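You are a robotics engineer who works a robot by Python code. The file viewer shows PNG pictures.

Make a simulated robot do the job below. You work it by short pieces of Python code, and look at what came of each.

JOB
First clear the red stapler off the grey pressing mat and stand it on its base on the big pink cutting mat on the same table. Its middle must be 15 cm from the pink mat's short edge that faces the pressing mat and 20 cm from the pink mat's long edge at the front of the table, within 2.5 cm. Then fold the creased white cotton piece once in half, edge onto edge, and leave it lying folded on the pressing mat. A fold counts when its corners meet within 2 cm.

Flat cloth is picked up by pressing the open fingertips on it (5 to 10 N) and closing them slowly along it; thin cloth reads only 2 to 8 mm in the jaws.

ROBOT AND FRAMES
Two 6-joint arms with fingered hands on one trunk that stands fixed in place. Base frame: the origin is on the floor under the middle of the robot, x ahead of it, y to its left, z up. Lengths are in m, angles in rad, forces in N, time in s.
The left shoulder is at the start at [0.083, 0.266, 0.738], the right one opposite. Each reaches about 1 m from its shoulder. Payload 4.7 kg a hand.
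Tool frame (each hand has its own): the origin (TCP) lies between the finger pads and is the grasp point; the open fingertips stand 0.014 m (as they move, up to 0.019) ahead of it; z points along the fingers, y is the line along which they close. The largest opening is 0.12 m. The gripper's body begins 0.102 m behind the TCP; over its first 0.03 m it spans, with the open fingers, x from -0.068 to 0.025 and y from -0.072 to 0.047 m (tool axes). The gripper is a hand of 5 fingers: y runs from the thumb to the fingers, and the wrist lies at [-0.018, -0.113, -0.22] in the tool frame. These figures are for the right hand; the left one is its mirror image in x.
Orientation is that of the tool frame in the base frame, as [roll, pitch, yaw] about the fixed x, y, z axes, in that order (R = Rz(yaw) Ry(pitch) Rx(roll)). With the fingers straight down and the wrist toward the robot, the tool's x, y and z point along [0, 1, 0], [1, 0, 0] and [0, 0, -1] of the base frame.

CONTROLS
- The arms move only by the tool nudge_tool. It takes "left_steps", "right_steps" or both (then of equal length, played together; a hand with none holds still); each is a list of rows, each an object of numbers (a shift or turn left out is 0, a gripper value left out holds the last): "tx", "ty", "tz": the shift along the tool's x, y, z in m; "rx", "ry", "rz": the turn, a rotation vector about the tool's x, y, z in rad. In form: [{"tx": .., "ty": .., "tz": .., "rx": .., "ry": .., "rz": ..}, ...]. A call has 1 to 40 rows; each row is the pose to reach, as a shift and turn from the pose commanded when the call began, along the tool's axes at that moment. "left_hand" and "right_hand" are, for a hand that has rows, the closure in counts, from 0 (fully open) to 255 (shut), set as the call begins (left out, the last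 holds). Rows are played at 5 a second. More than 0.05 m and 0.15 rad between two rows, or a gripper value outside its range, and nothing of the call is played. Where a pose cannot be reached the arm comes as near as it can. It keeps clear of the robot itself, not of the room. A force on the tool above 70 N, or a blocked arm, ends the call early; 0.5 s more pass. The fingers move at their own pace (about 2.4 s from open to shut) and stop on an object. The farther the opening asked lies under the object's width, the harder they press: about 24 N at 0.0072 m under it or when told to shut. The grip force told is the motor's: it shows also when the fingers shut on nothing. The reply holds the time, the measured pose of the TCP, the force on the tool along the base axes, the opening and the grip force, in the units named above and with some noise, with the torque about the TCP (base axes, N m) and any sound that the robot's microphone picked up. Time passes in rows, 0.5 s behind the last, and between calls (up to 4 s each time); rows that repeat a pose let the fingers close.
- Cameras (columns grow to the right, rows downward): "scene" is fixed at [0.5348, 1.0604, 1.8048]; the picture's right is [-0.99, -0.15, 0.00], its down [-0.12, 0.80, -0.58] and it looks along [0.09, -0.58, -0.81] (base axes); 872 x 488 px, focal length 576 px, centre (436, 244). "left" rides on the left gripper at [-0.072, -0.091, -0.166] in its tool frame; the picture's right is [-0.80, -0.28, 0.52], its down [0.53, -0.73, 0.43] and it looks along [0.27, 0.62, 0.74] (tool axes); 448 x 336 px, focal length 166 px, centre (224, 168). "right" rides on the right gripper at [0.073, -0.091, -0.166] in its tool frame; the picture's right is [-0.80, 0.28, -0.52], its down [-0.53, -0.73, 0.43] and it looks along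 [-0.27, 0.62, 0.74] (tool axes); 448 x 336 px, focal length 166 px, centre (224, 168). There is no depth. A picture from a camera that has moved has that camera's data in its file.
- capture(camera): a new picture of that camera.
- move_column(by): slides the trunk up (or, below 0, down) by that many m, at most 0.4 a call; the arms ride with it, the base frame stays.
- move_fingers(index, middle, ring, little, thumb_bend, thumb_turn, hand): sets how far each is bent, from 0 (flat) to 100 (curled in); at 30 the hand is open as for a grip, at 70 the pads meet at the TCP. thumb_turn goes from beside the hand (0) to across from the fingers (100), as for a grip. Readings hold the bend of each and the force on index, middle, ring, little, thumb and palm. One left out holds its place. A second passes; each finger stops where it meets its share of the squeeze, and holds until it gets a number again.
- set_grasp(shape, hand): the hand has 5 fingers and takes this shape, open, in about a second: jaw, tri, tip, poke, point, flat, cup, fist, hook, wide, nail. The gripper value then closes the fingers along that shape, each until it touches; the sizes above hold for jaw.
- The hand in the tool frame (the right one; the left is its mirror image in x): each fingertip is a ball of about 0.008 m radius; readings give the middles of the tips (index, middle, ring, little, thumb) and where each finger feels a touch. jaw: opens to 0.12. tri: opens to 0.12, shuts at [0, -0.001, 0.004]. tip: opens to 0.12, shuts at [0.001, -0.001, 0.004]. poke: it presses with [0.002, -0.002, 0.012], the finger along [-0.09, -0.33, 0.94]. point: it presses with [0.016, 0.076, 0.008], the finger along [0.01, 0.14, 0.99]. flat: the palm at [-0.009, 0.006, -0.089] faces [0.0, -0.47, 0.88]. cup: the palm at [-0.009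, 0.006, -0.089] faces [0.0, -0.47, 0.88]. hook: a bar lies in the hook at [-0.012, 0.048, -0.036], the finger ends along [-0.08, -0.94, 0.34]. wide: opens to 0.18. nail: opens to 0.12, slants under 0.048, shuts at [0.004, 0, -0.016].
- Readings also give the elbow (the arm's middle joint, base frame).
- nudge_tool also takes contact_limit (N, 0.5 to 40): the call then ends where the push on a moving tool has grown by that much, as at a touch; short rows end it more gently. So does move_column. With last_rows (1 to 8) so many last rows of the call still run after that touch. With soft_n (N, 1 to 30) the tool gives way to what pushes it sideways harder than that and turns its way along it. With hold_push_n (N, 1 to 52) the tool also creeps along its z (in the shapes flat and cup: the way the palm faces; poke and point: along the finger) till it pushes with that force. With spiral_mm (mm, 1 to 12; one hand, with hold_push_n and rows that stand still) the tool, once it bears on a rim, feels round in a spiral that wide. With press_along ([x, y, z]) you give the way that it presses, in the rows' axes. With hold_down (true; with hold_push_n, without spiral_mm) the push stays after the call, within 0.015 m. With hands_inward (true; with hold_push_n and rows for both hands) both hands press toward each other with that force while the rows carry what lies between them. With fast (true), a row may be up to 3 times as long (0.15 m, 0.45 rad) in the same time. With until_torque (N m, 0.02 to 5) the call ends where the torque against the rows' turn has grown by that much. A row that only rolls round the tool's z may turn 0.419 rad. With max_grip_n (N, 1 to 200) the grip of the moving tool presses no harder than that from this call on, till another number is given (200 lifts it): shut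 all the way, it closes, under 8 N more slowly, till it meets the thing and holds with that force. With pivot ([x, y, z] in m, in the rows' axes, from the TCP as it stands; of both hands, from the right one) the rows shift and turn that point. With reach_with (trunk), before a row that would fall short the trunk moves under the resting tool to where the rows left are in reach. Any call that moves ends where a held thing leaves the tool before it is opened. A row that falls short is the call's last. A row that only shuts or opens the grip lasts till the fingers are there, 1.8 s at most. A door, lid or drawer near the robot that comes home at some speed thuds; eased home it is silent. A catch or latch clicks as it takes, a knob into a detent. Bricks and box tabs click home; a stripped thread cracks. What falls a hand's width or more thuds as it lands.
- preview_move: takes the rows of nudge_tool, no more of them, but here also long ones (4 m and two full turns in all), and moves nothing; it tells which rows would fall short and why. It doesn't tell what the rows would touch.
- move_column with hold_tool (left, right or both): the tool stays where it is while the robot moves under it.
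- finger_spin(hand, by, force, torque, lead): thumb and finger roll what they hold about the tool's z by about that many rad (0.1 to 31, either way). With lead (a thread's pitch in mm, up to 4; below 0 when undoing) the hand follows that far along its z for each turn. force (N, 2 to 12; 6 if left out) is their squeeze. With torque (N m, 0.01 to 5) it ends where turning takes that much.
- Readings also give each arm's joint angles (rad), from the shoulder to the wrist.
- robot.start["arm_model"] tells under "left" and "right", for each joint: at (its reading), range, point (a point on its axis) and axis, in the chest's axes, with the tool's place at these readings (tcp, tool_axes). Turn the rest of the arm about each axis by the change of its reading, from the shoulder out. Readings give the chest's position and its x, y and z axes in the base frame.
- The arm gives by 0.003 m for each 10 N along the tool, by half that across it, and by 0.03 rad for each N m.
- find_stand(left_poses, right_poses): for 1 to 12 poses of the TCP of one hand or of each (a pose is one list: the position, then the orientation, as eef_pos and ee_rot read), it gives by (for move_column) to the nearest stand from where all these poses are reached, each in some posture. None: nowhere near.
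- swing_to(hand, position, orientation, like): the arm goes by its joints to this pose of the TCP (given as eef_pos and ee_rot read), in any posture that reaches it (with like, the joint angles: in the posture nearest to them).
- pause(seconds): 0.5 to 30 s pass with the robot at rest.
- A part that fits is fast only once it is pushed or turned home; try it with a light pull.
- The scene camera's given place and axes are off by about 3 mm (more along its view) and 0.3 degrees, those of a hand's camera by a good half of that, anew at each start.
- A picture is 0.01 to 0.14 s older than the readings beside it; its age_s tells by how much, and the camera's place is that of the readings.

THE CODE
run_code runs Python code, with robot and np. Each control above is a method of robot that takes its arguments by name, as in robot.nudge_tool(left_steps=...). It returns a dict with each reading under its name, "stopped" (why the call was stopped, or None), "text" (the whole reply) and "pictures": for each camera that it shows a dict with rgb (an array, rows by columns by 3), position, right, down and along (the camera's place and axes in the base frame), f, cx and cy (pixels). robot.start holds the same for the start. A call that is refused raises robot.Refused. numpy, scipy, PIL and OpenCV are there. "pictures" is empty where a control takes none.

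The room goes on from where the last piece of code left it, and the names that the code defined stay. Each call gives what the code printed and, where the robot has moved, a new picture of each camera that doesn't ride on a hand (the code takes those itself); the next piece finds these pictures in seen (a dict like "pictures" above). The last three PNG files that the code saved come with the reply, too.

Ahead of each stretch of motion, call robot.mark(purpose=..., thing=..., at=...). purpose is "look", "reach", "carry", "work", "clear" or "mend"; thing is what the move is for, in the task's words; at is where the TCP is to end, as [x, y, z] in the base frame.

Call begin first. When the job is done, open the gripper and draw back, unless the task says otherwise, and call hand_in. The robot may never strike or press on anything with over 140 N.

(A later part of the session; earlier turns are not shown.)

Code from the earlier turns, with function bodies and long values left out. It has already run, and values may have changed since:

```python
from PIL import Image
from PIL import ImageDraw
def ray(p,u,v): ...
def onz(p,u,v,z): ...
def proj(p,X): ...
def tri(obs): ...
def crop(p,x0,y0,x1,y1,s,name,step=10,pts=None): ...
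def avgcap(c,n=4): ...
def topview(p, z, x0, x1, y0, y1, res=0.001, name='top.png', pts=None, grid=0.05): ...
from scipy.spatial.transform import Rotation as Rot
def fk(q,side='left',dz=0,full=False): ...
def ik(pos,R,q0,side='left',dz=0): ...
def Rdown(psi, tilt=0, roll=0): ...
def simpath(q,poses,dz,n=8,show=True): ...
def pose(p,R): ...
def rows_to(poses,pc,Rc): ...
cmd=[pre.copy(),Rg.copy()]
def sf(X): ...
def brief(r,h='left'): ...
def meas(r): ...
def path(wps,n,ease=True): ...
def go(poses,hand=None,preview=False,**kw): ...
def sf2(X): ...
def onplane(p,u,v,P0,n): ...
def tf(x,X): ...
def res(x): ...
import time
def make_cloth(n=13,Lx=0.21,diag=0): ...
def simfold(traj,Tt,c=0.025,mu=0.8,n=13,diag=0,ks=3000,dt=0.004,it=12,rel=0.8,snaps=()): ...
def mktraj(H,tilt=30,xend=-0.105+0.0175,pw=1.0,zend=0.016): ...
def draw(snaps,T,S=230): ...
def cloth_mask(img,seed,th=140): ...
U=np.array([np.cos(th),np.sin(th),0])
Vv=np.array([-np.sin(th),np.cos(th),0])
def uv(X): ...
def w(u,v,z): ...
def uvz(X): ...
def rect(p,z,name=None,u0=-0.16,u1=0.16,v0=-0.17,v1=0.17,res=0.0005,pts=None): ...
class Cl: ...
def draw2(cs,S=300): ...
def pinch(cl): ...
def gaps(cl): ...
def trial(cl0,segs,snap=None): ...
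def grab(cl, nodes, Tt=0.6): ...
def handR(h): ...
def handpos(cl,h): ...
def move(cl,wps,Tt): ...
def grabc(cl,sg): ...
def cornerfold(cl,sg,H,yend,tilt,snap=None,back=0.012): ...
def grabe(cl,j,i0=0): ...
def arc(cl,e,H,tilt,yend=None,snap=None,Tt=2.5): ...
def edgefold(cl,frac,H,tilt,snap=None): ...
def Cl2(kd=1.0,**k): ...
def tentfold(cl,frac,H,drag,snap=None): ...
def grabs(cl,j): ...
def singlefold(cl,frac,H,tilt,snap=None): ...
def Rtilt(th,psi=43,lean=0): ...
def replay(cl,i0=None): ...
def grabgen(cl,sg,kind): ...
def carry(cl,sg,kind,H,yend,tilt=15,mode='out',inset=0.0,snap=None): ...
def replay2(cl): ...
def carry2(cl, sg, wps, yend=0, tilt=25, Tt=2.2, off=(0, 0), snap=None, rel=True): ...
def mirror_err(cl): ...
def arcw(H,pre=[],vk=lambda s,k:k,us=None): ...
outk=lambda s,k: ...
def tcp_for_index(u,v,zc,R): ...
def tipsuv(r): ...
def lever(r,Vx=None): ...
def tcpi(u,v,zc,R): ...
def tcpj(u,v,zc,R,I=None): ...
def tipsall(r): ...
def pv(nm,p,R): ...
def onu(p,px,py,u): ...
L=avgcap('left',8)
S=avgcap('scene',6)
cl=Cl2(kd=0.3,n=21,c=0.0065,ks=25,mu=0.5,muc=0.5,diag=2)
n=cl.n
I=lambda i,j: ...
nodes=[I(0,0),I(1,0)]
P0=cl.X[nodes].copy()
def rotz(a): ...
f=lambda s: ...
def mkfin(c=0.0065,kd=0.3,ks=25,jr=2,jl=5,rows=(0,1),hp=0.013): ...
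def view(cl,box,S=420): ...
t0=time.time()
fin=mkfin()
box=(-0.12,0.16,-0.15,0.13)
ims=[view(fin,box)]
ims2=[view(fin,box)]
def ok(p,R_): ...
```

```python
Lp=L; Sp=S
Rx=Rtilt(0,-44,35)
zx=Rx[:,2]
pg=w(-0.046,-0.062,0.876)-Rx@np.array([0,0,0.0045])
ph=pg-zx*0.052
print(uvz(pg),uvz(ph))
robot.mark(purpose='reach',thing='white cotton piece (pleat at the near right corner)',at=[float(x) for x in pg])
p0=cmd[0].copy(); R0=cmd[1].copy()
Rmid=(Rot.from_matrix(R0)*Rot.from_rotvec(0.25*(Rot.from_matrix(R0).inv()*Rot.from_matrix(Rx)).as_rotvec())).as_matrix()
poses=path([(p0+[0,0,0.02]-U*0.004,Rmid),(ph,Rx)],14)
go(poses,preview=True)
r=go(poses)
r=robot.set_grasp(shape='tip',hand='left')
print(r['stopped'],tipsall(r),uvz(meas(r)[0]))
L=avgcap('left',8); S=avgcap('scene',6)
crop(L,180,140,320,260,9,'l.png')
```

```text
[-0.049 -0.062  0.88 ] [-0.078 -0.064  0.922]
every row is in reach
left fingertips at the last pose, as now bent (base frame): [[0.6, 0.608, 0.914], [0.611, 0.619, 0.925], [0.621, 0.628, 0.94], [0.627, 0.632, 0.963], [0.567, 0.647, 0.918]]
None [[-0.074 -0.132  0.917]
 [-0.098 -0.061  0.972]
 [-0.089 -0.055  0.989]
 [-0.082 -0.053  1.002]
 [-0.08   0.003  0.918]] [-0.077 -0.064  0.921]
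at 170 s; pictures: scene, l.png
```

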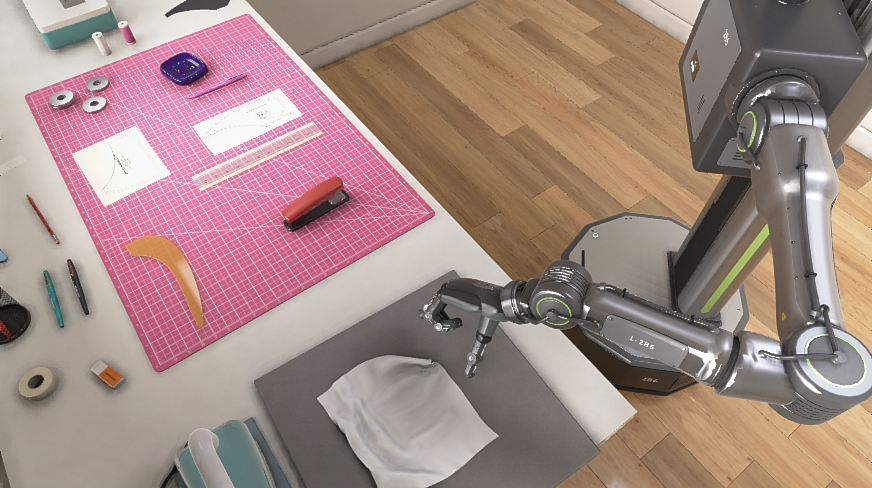

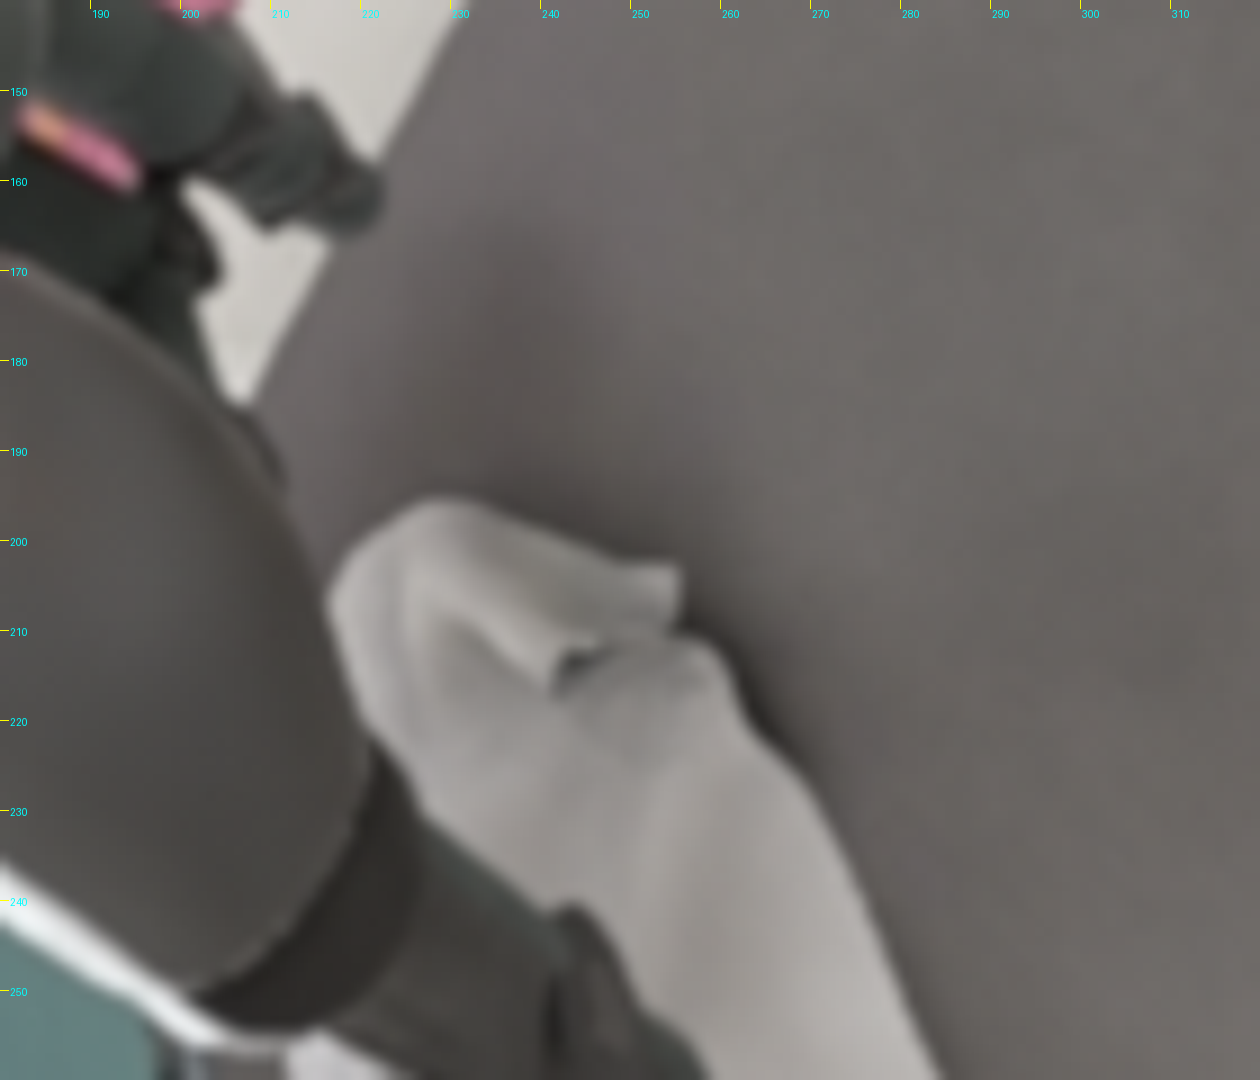

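```python
S=avgcap('scene',10); L=avgcap('left',10)
crop(S,395,340,465,395,18,'s.png',step=5)
crop(L,220,188,280,238,20,'l.png',step=5)
def T3(*a):
    x=tri(list(a)); return np.round(uvz(x[0]),4),np.round(x[1],1) if np.ndim(x[1])==0 else np.round(x[1],1)
print('tip',T3((Lp,254.8,211),(L,255.5,202.8)))
print('crest',T3((Lp,234,200),(L,241,215.5)))
print('crest2',T3((Lp,238,200),(L,243,212)))
a=rect(S,0.863,'r.png',u0=-0.09,u1=0.06,v0=-0.15,v1=0.0,res=0.0002)
```

```text
tip (array([-0.056, -0.073,  0.863]), array([[-0.1, -0.2],
       [ 0.2,  0. ]]))
crest (array([-0.046, -0.06 ,  0.888]), array([[-0.1, -0.2],
       [ 0.2,  0. ]]))
crest2 (array([-0.048, -0.064,  0.885]), array([[ 0.1,  0.2],
       [-0.2, -0. ]]))
at 170 s; pictures: s.png, l.png, r.png
```

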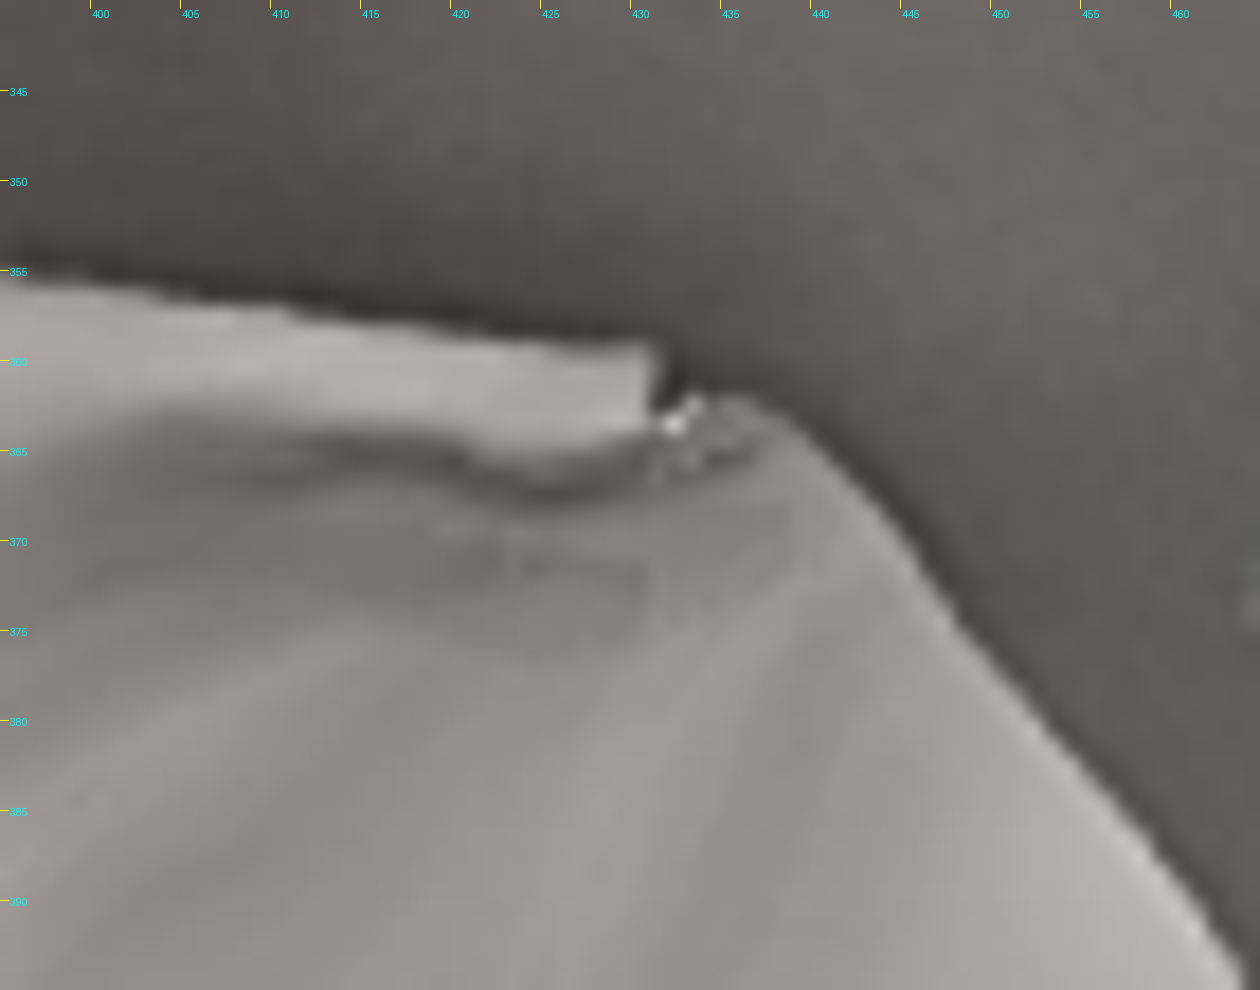

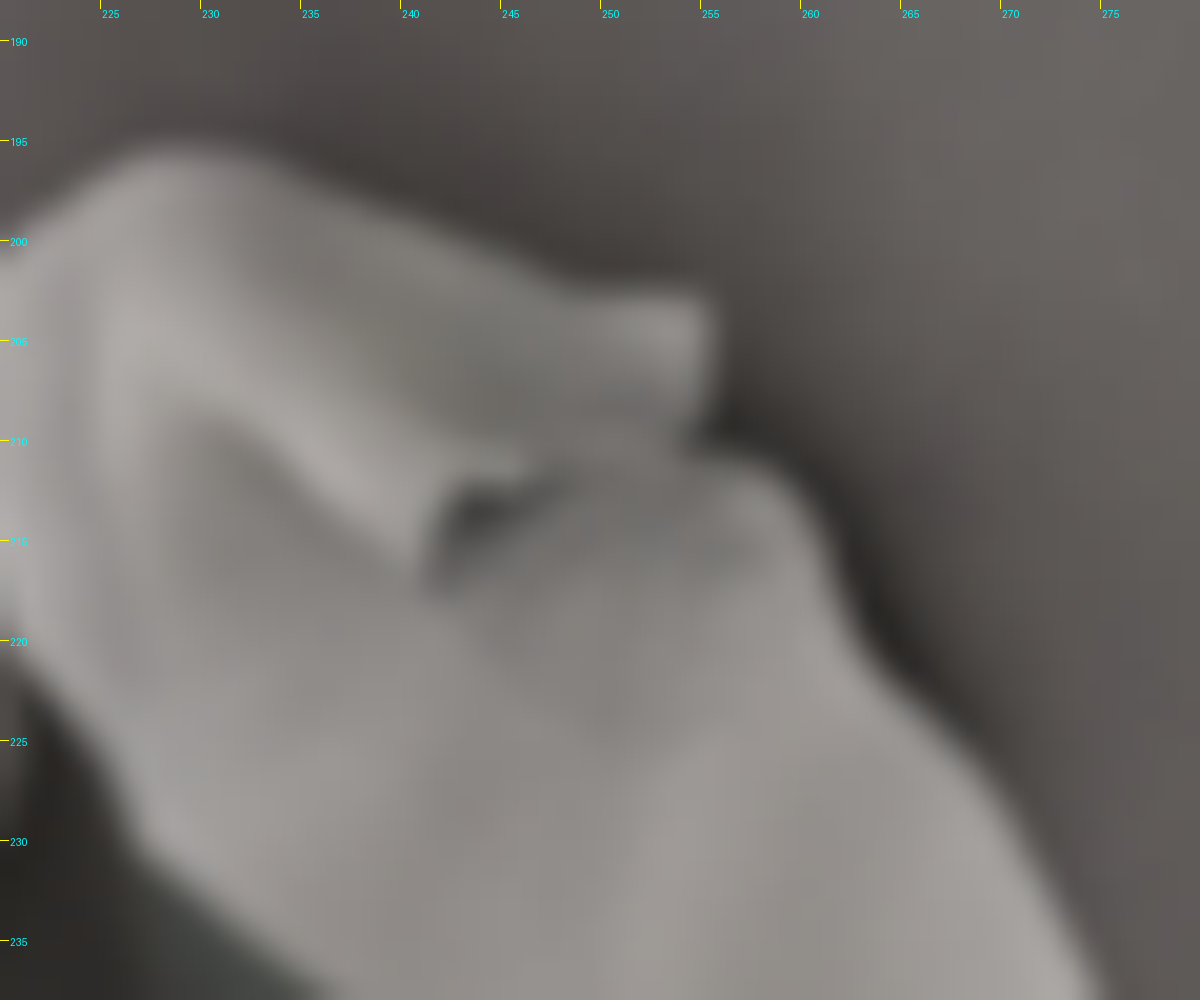

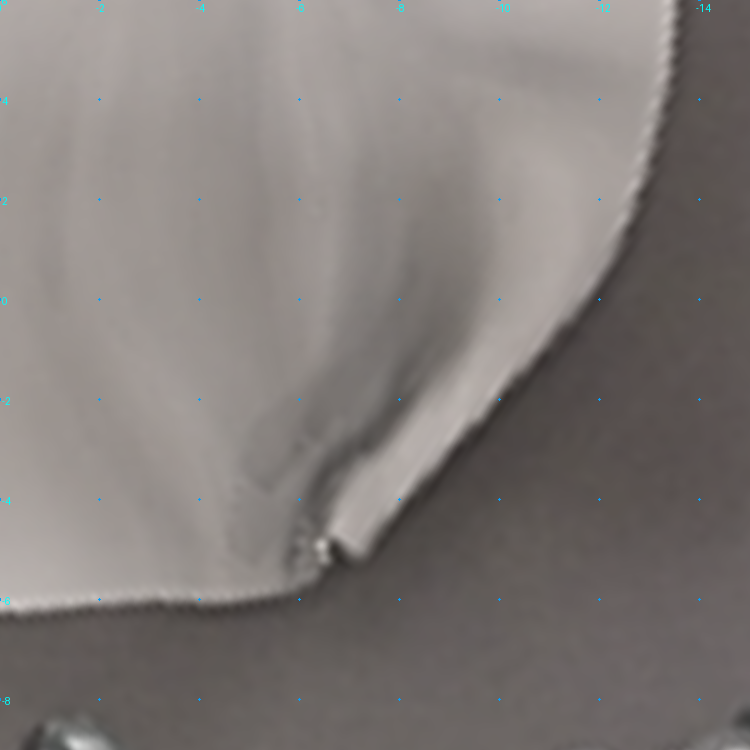

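```python
for ps in (-55,-62,-70,-80): print(ps,ok(w(-0.041,-0.069,0.879),Rtilt(0,ps,32)))
Rx=Rtilt(0,-62,32); zx=Rx[:,2]
tc=w(-0.038,-0.0695,0.875)
pg=tc-Rx@np.array([0,0,0.0045])
robot.mark(purpose='reach',thing='white cotton piece (pleat at the near right corner)',at=[float(x) for x in pg])
cmd[0],cmd[1]=meas(r)
poses=path([(pg-zx*0.034+[0,0,0.004],Rx)],8)+[(pg-zx*0.034+[0,0,0.004],Rx)]
r=go(poses,hand=179,max_grip_n=5)
print(r['stopped'],tipsall(r)[[0,4]],r['left_opening'])
L=avgcap('left',4); S=avgcap('scene',4)
crop(L,190,160,290,250,11,'l.png')
crop(S,390,310,490,400,11,'s.png')
```

```text
-55 OK 
-62 OK 
-70 OK 
-80 OK 
None [[-0.061 -0.09   0.909]
 [-0.048 -0.039  0.91 ]] 0.0354
at 173 s; pictures: scene, l.png, s.png
```

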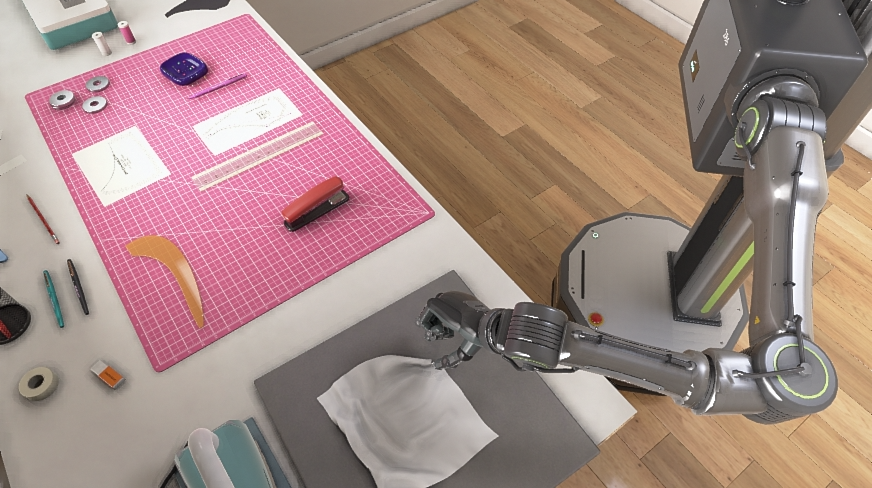

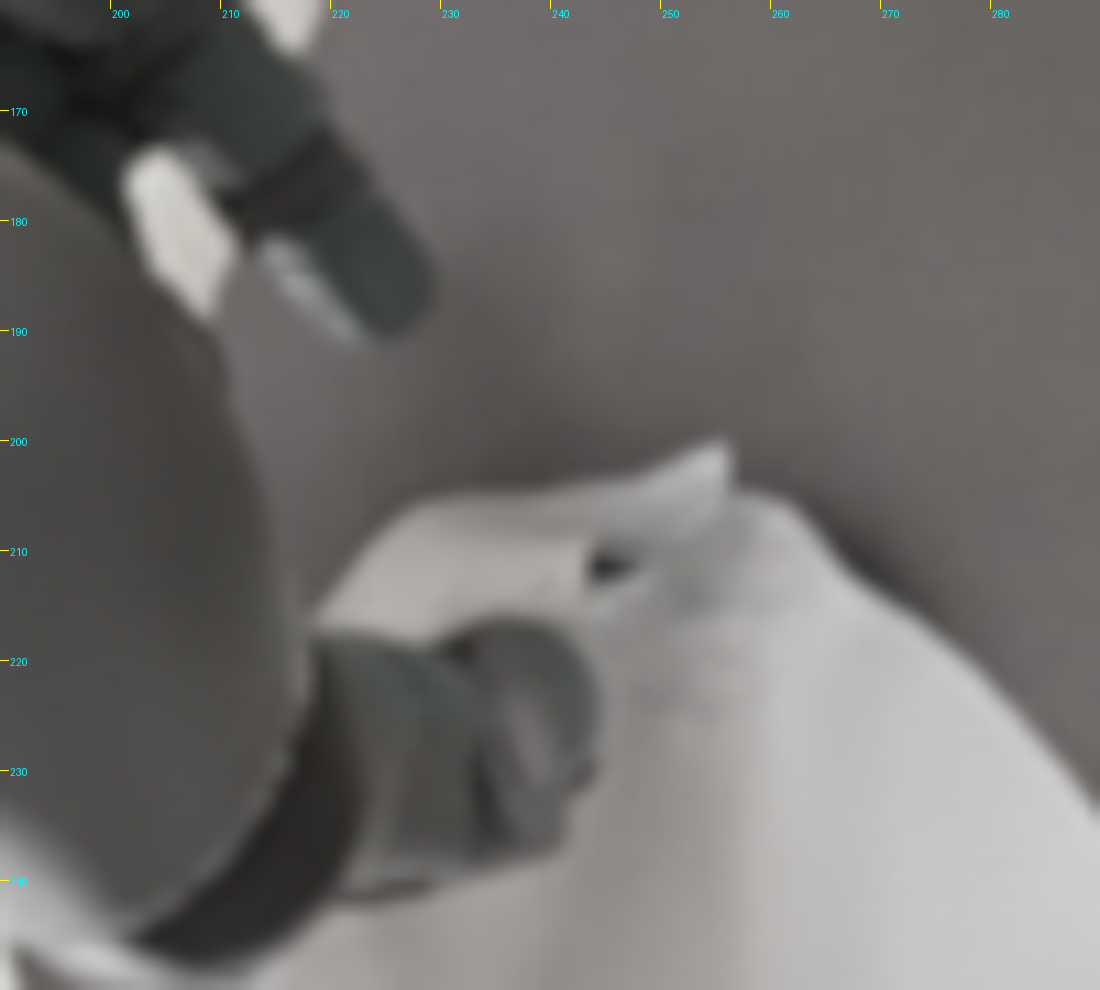

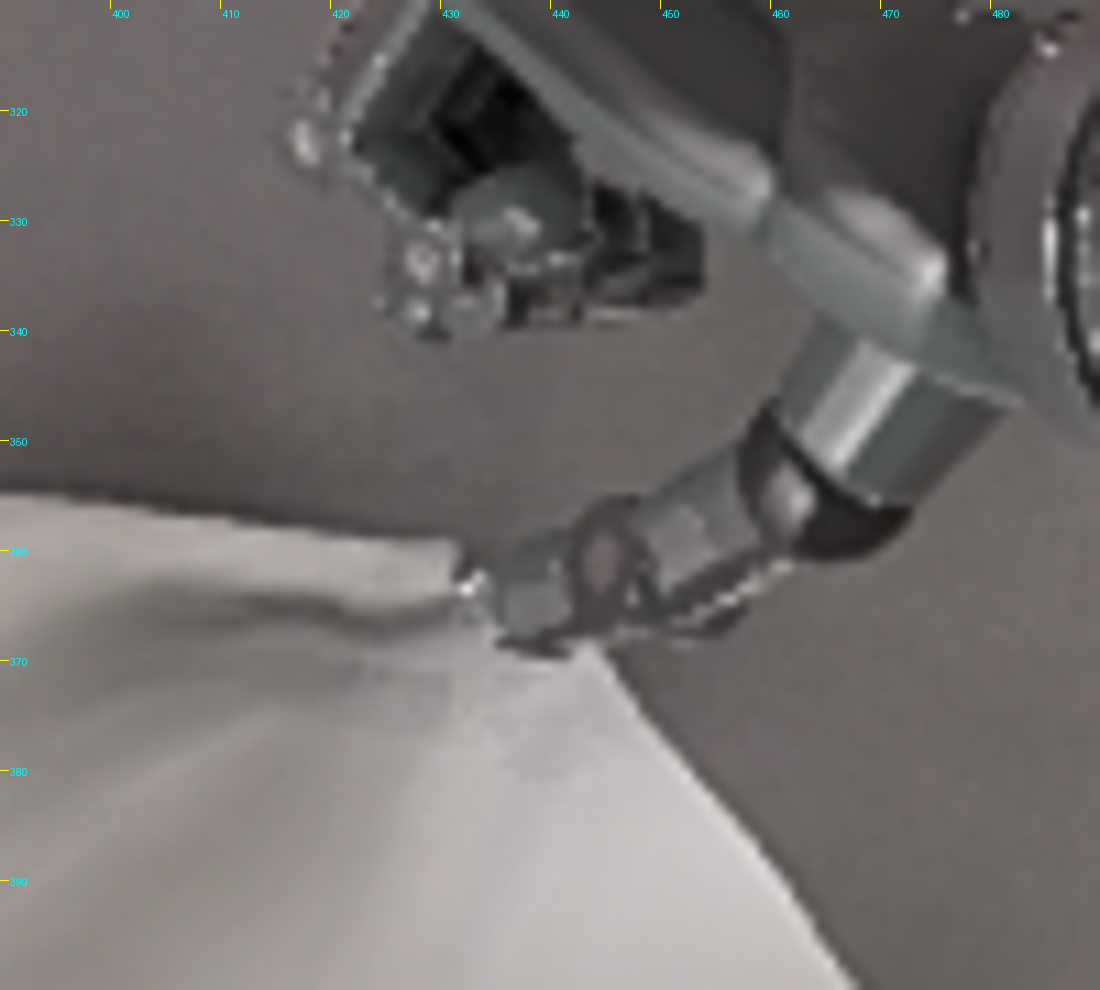

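```python
r=go(path([(pg-zx*0.008+[0,0,0.002],Rx),(pg+[0,0,0.003],Rx)],5))
t=tipsall(r)[[0,4]]; print(t)
m_=t.mean(0); p0=cmd[0].copy(); d=(-0.038-m_[0])*U+(-0.0695-m_[1])*Vv
n=5
r=go([(p0+d*min(1,(i+1)/3)+np.array([0,0,(0.870-m_[2])*(i+1)/n]),Rx) for i in range(n)],contact_limit=2.5)
print(r['stopped'],tipsall(r)[[0,4]],r['left_ft_force'],r.get('left_touch'),r['left_finger forces'])
L=avgcap('left',4); S=avgcap('scene',4)
crop(L,190,160,290,250,11,'l.png')
crop(S,380,320,480,410,11,'s.png')
```

```text
[[-0.044 -0.095  0.877]
 [-0.031 -0.043  0.879]]
stopped in row 5 (left hand): the force on the tool changed by as much as was asked; the commanded pose now lies on the row's line, as far along as the tool got [[-0.047 -0.096  0.872]
 [-0.034 -0.045  0.873]] [-0.4, -0.5, 0.7] [None, None, None, None, [-0.0046, -0.0315, 0.0153]] [0.0, 0.0, 0.0, 0.0, 0.4, 0.0]
at 176 s; pictures: scene, l.png, s.png
```

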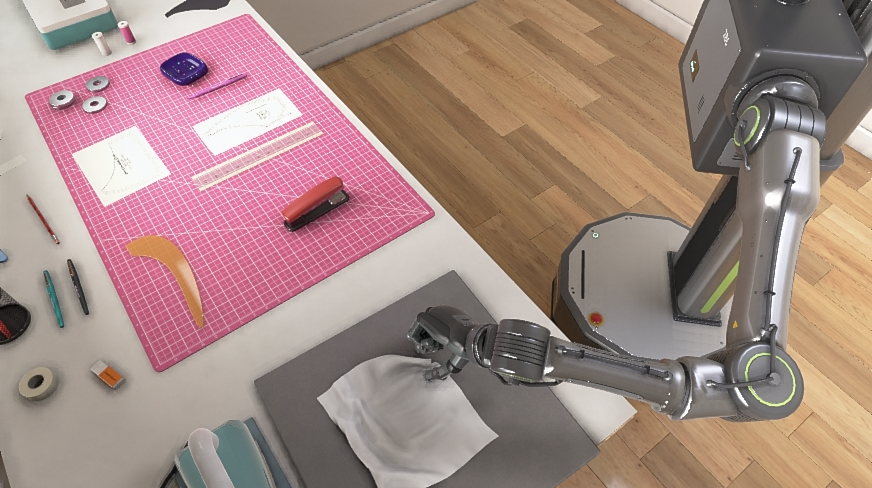

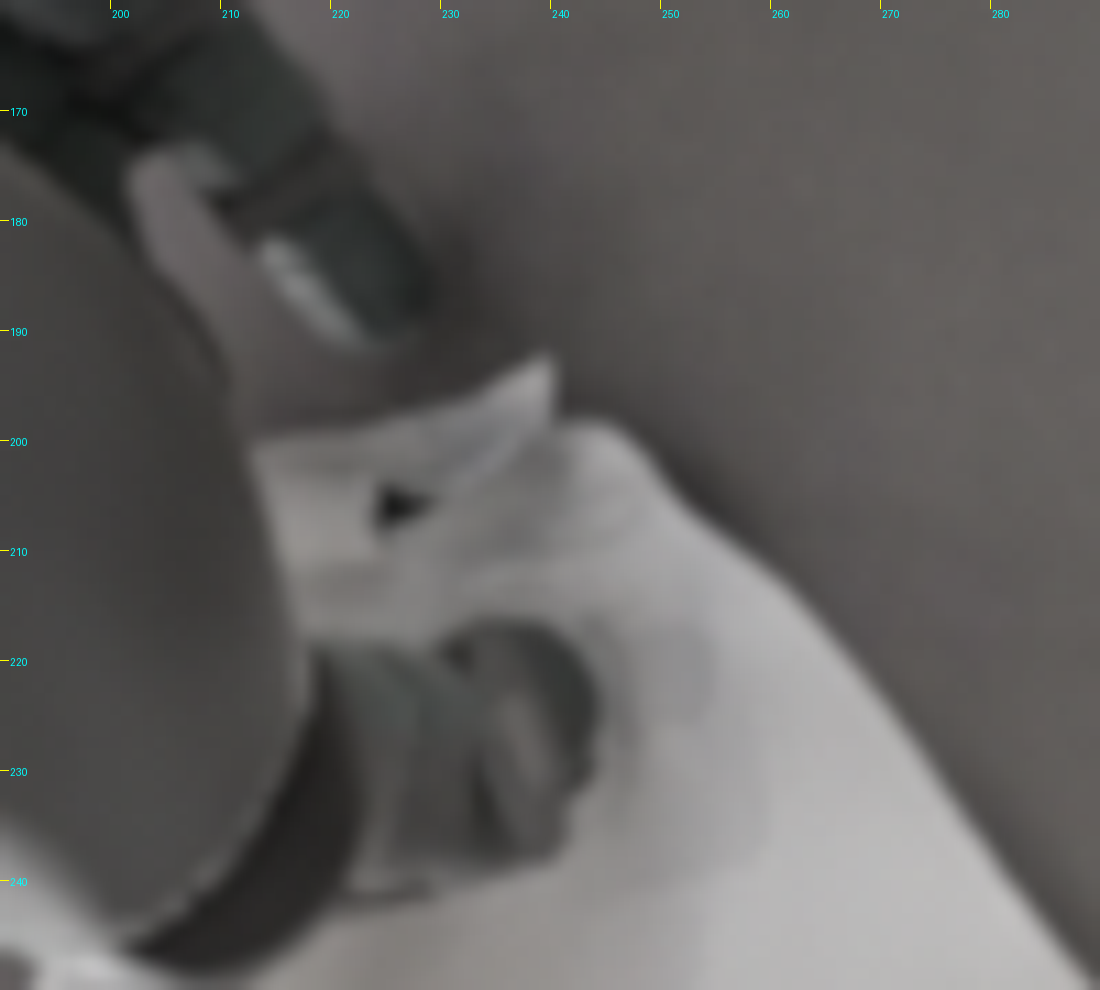

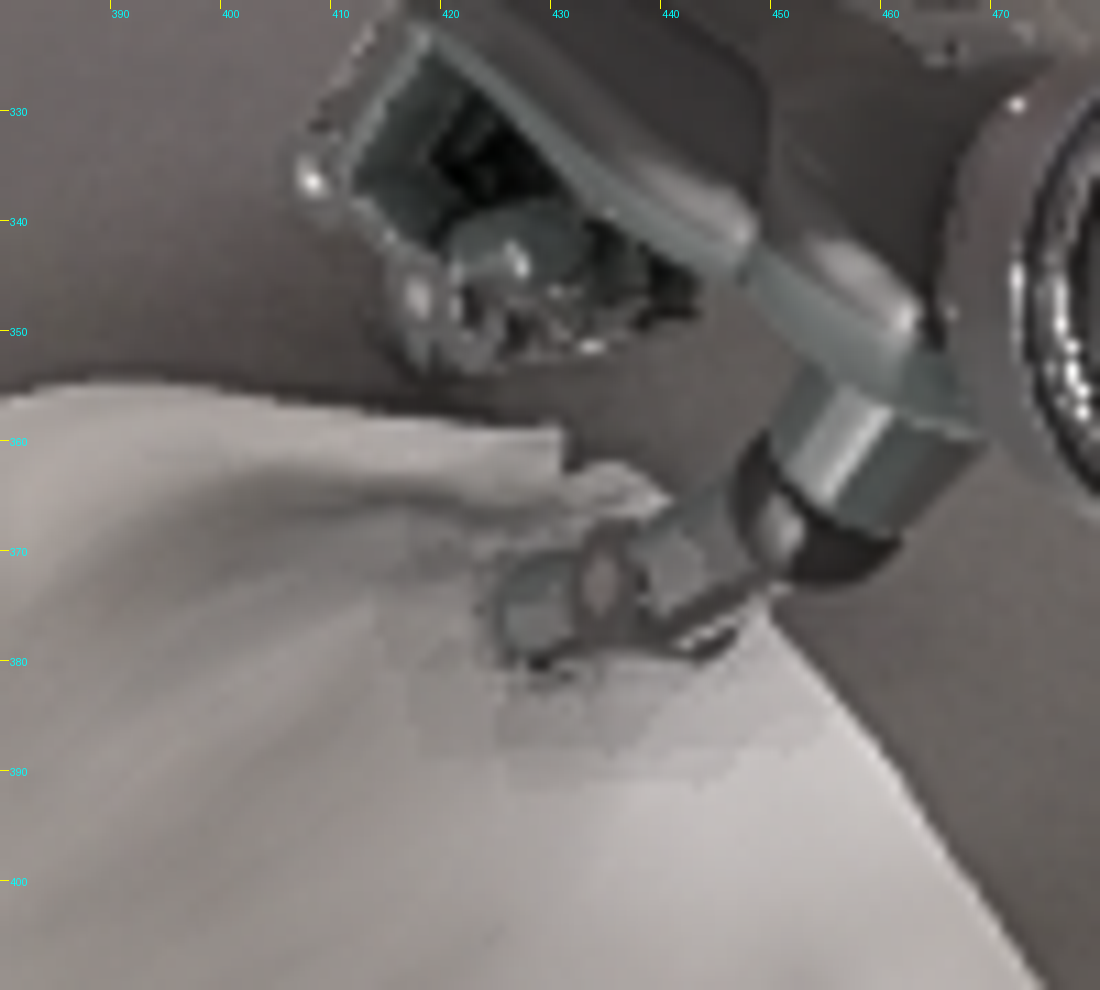

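```python
p0=cmd[0].copy()
robot.mark(purpose='work',thing='white cotton piece (pinch the near right corner)',at=[float(x) for x in p0])
poses=[(p0+U*0.002-np.array([0,0,0.0005]),Rx)]*8
r=go(poses,hand=255,max_grip_n=4)
brief(r); print(tipsall(r)[[0,4]])
L=avgcap('left',4); S=avgcap('scene',4)
crop(L,190,160,290,250,11,'l.png')
crop(S,380,320,480,410,11,'s.png')
```

```text
t 178.0 stopped None
   eef_pos [0.6149, 0.6491, 0.8761]
   ee_rot [3.139, -0.556, 0.495]
   ft_force [0.6, -0.4, 3.4]
   wrist_torque [-0.02, -0.01, -0.04]
   opening 0.0
   finger_force 3.8
   bend [66.0, 93.0, 95.0, 96.0, 70.0, 100.0]
   finger forces [3.6, 0.0, 0.0, 0.0, 0.4, 0.0]
   fingertips [[-0.001, 0.0082, 0.0053], [0.0116, -0.0045, -0.057], [0.029, -0.0096, -0.0658], [0.0432, -0.0098, -0.0731], [-0.0008, -0.0092, 0.0048]]
   joint angles [0.168, 1.314, 0.0, 1.553, 1.695, -0.981, -1.326]
  > left_touch: [[-0.0038, 0.0116, 0.0157], -, -, -, [-0.0039, -0.0137, 0.0153]]
  > left joints allow a turn about the tool's z of: [1.222, -0.698]
[[-0.04  -0.078  0.871]
 [-0.036 -0.061  0.872]]
at 178 s; pictures: scene, l.png, s.png
```

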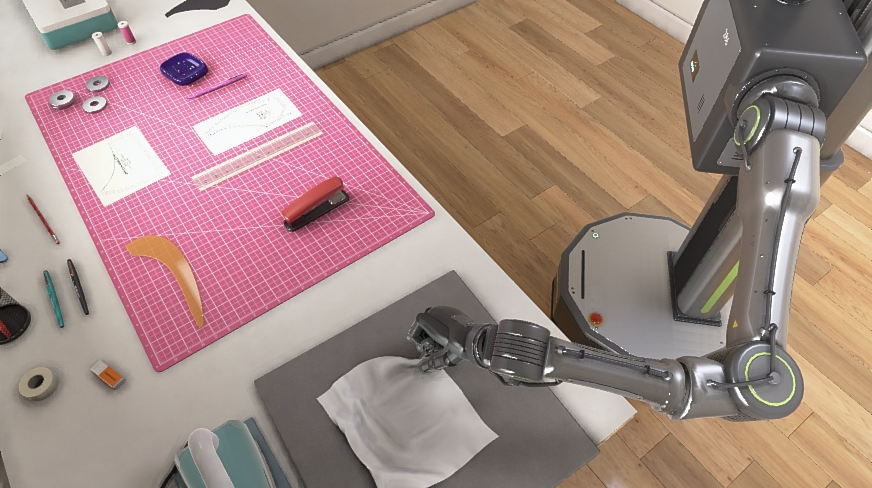

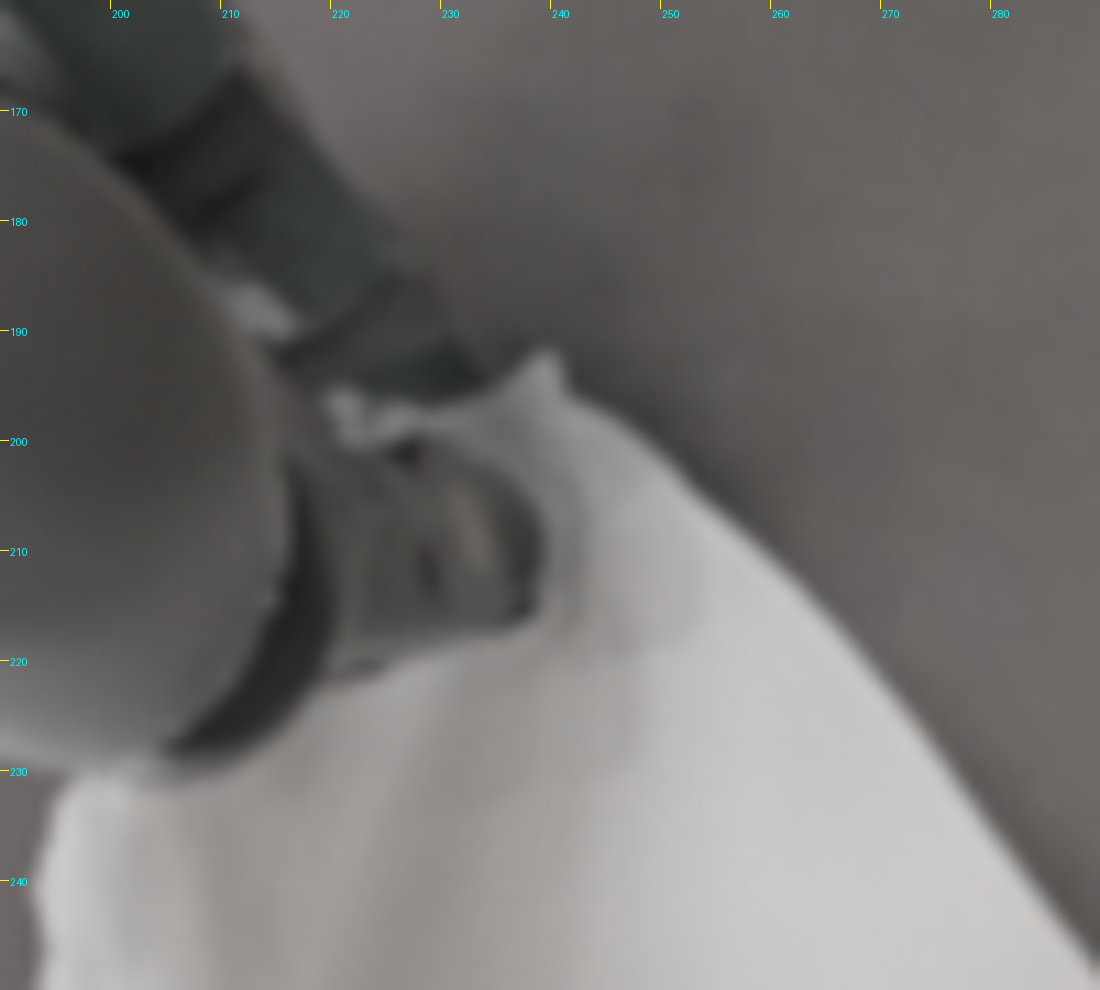

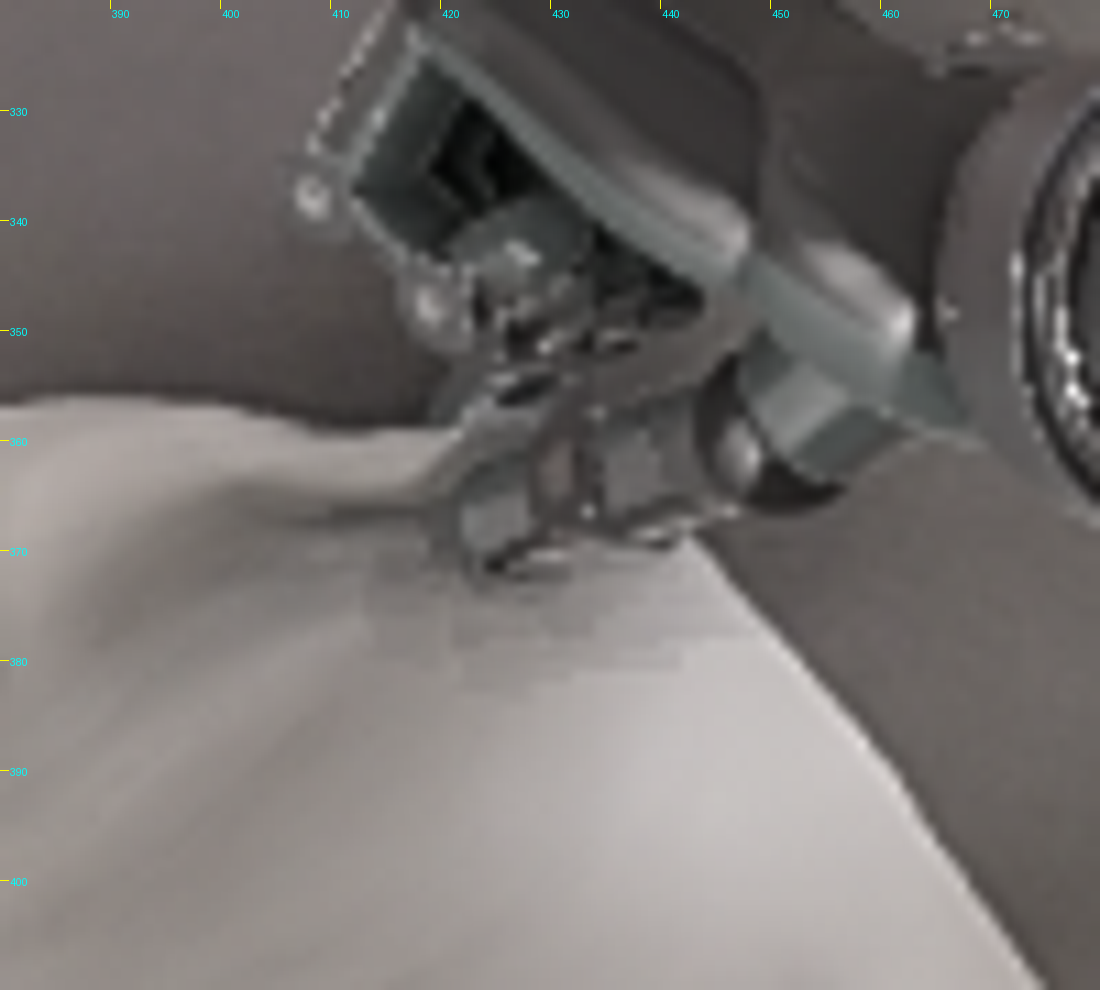

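```python
cmd[0],cmd[1]=meas(r)
p0=cmd[0].copy()
robot.mark(purpose='work',thing='white cotton piece (fold the near right corner over)',at=[float(x) for x in w(0.135,-0.105,0.882)])
poses=[(p0+[0,0,h]+U*s,Rx) for h,s in ((0.004,0.0),(0.011,0.001),(0.019,0.003),(0.027,0.006))]
r=go(poses)
brief(r); print(tipsall(r)[[0,4]])
L=avgcap('left',4); S=avgcap('scene',4)
crop(L,180,150,300,260,10,'l.png')
crop(S,360,310,490,420,9,'s.png')
```

```text
t 179.6 stopped None
   eef_pos [0.6199, 0.6521, 0.9044]
   ee_rot [3.139, -0.557, 0.485]
   ft_force [0.5, -0.4, 0.6]
   wrist_torque [0.05, 0.03, 0.02]
   opening 0.0
   finger_force 3.3
   bend [66.0, 97.0, 99.0, 100.0, 70.0, 100.0]
   finger forces [0.0, 0.0, 0.1, 0.0, 0.1, 0.0]
   fingertips [[-0.0014, 0.0069, 0.0062], [0.011, -0.0036, -0.0639], [0.0299, -0.0067, -0.0738], [0.0432, -0.0087, -0.0803], [-0.0008, -0.0092, 0.0048]]
   joint angles [0.206, 1.346, 0.0, 1.534, 1.73, -1.016, -1.33]
  > left joints allow a turn about the tool's z of: [1.222, -0.698]
[[-0.034 -0.078  0.898]
 [-0.03  -0.062  0.9  ]]
at 180 s; pictures: scene, l.png, s.png
```

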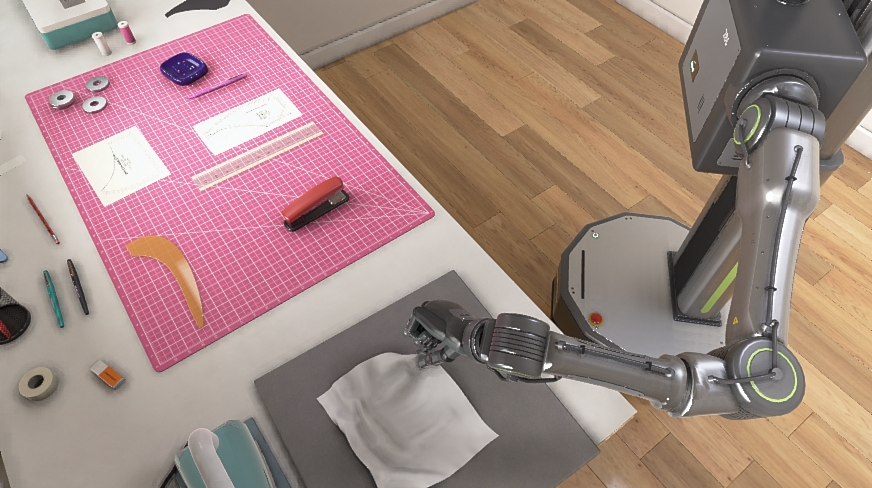

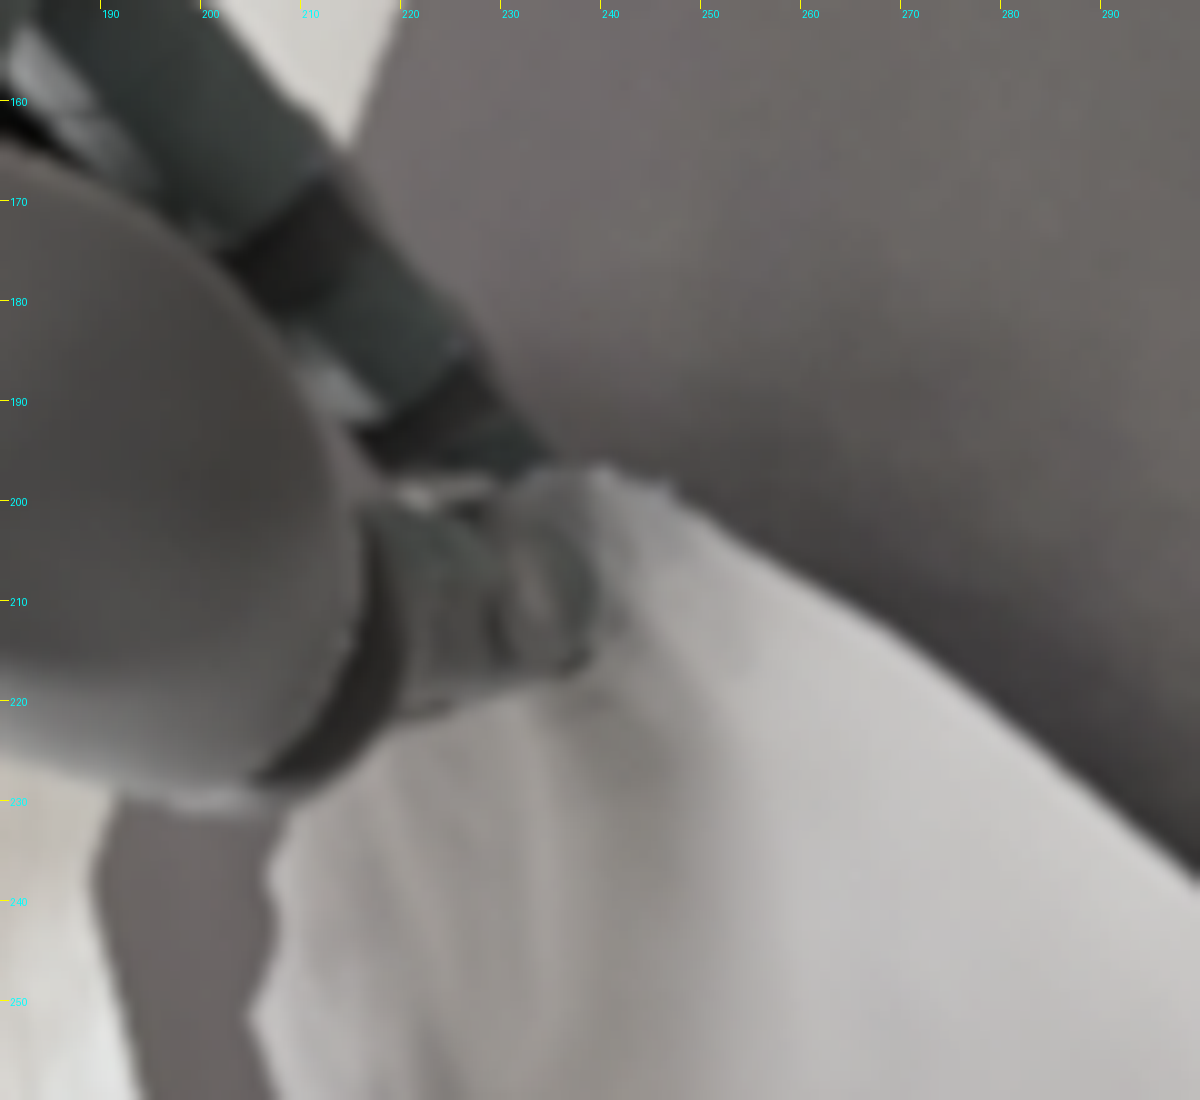

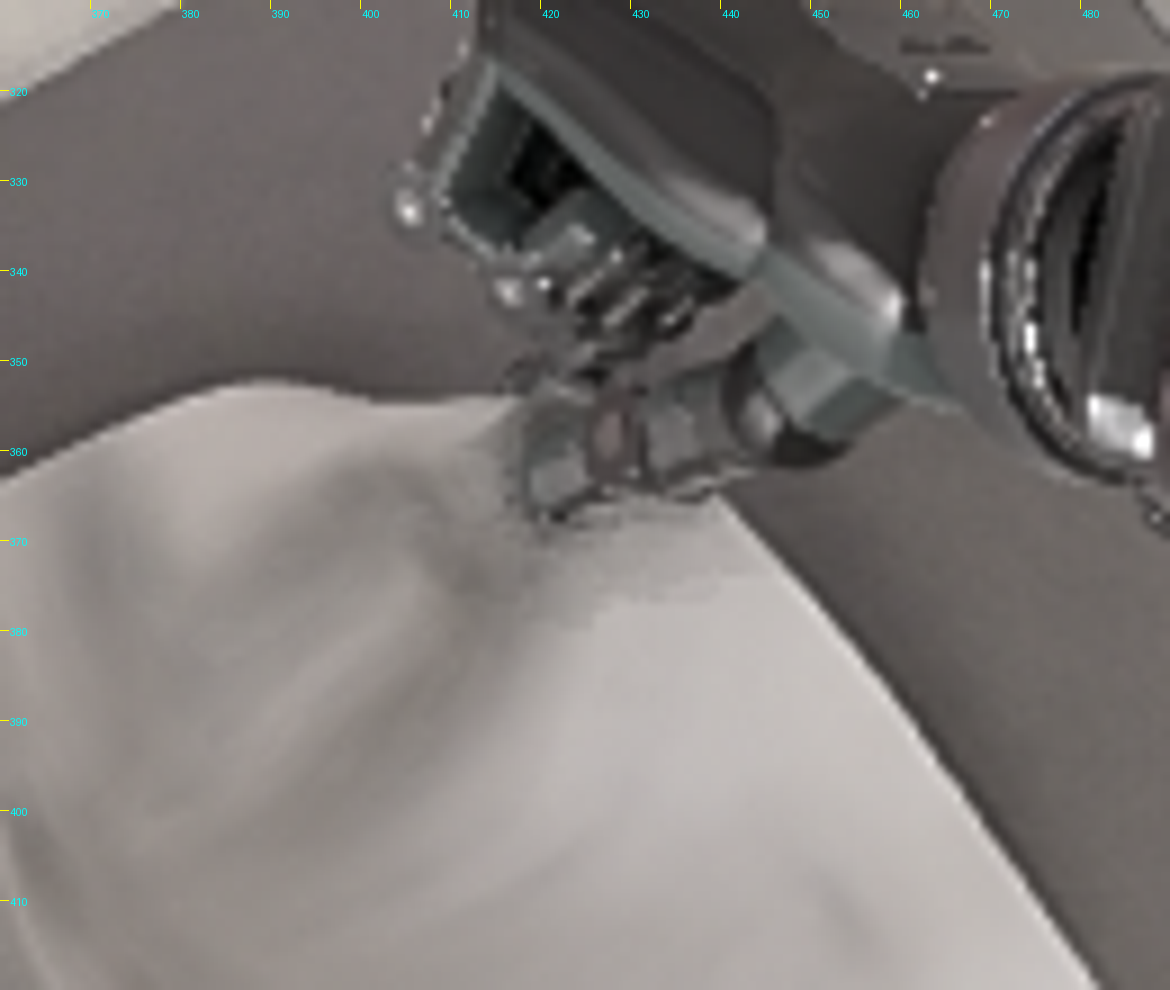

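```python
def fingrip(cl,sg,jr=2,jl=6,hp=0.012,row=1):
    n=cl.n; J=(lambda j:j) if sg<0 else (lambda j:n-1-j)
    a=cl.X[I(0,J(jl+1))]-cl.X[I(0,J(0))]; a[2]=0; a/=np.linalg.norm(a)
    b=np.array([a[1],-a[0],0])*(1 if sg<0 else -1)
    base=cl.X[I(row,J(jl))].copy(); base[2]=0; base-=a*0.006
    jc=(jr+jl)//2
    nodes=[I(row,J(jr)),I(row,J(jl)),I(0,J(jr)),I(0,J(jl)),I(row,J(jc)),I(0,J(jc))]; P0=cl.X[nodes].copy(); h=cl.h
    G=np.array([base-a*0.002+[0,0,hp],base+a*0.002+[0,0,hp],base-a*0.002-b*h+[0,0,hp],base+a*0.002-b*h+[0,0,hp],base+[0,0,hp+1.85*h],base-b*h+[0,0,hp+1.85*h]])
    def f(s):
        X=P0*(1-s)+G*s; X[:,2]=P0[:,2]+(G[:,2]-P0[:,2])*np.sqrt(max(0,1-(1-s)**2)); return X
    cl.run(0.6,nodes,f); cl.pins=nodes[:4]; cl.run(0.15,cl.pins,lambda s:G[:4])
    cl.hand=np.r_[G[:2].mean(0),0,0]; cl.loc=cl.X[cl.pins]-cl.hand[:3]
    return cl,np.degrees(np.arctan2(a[1],a[0]))
def fresh(c,kd,ks,muc=0.5): return Cl2(kd=kd,n=21,c=c,ks=ks,mu=0.5,muc=muc,diag=2)
t0=time.time(); R1=[];R2=[]; st={}
for nm,(c,kd,ks),hz,yaw,tl in (('a',(0.005,0.15,15),0.06,50,-25),('b',(0.005,0.15,15),0.04,50,-25),('c',(0.008,0.3,25),0.06,50,-25),('d',(0.005,0.15,15),0.06,20,-10)):
    c_,_=fingrip(fresh(c,kd,ks),-1); h=c_.hand
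    move(c_,[[h[0]+0.03,h[1]-0.015,hz*0.8,tl*0.2,yaw*0.15],[0.0,-0.085,hz,tl*0.5,yaw*0.5],[0.075,-0.095,hz*0.8,tl,yaw*0.9],[0.108,-0.092,0.016,tl,yaw]],2.0)
    R1.append(view(c_,box)); c_.run(0.5); R2.append(view(c_,box)); st[nm]=c_; print(nm,np.round(c_.corners(),3).tolist(),round(time.time()-t0))
Image.fromarray(np.vstack([np.hstack(R1),np.hstack(R2)])).save('d.png')
```

```text
a [[0.091, -0.102, 0.007], [0.088, -0.116, 0.0], [0.021, -0.061, 0.007], [0.103, 0.112, 0.0]] 5
b [[0.08, -0.107, 0.002], [0.092, -0.116, 0.0], [0.005, -0.048, 0.012], [0.102, 0.112, 0.0]] 10
c [[0.072, -0.135, 0.0], [0.086, -0.119, 0.0], [0.019, -0.063, 0.014], [0.086, 0.106, 0.0]] 16
d [[0.077, -0.116, 0.0], [0.087, -0.113, 0.006], [0.027, -0.05, 0.012], [0.099, 0.111, 0.0]] 22
at 180 s; pictures: d.png
```

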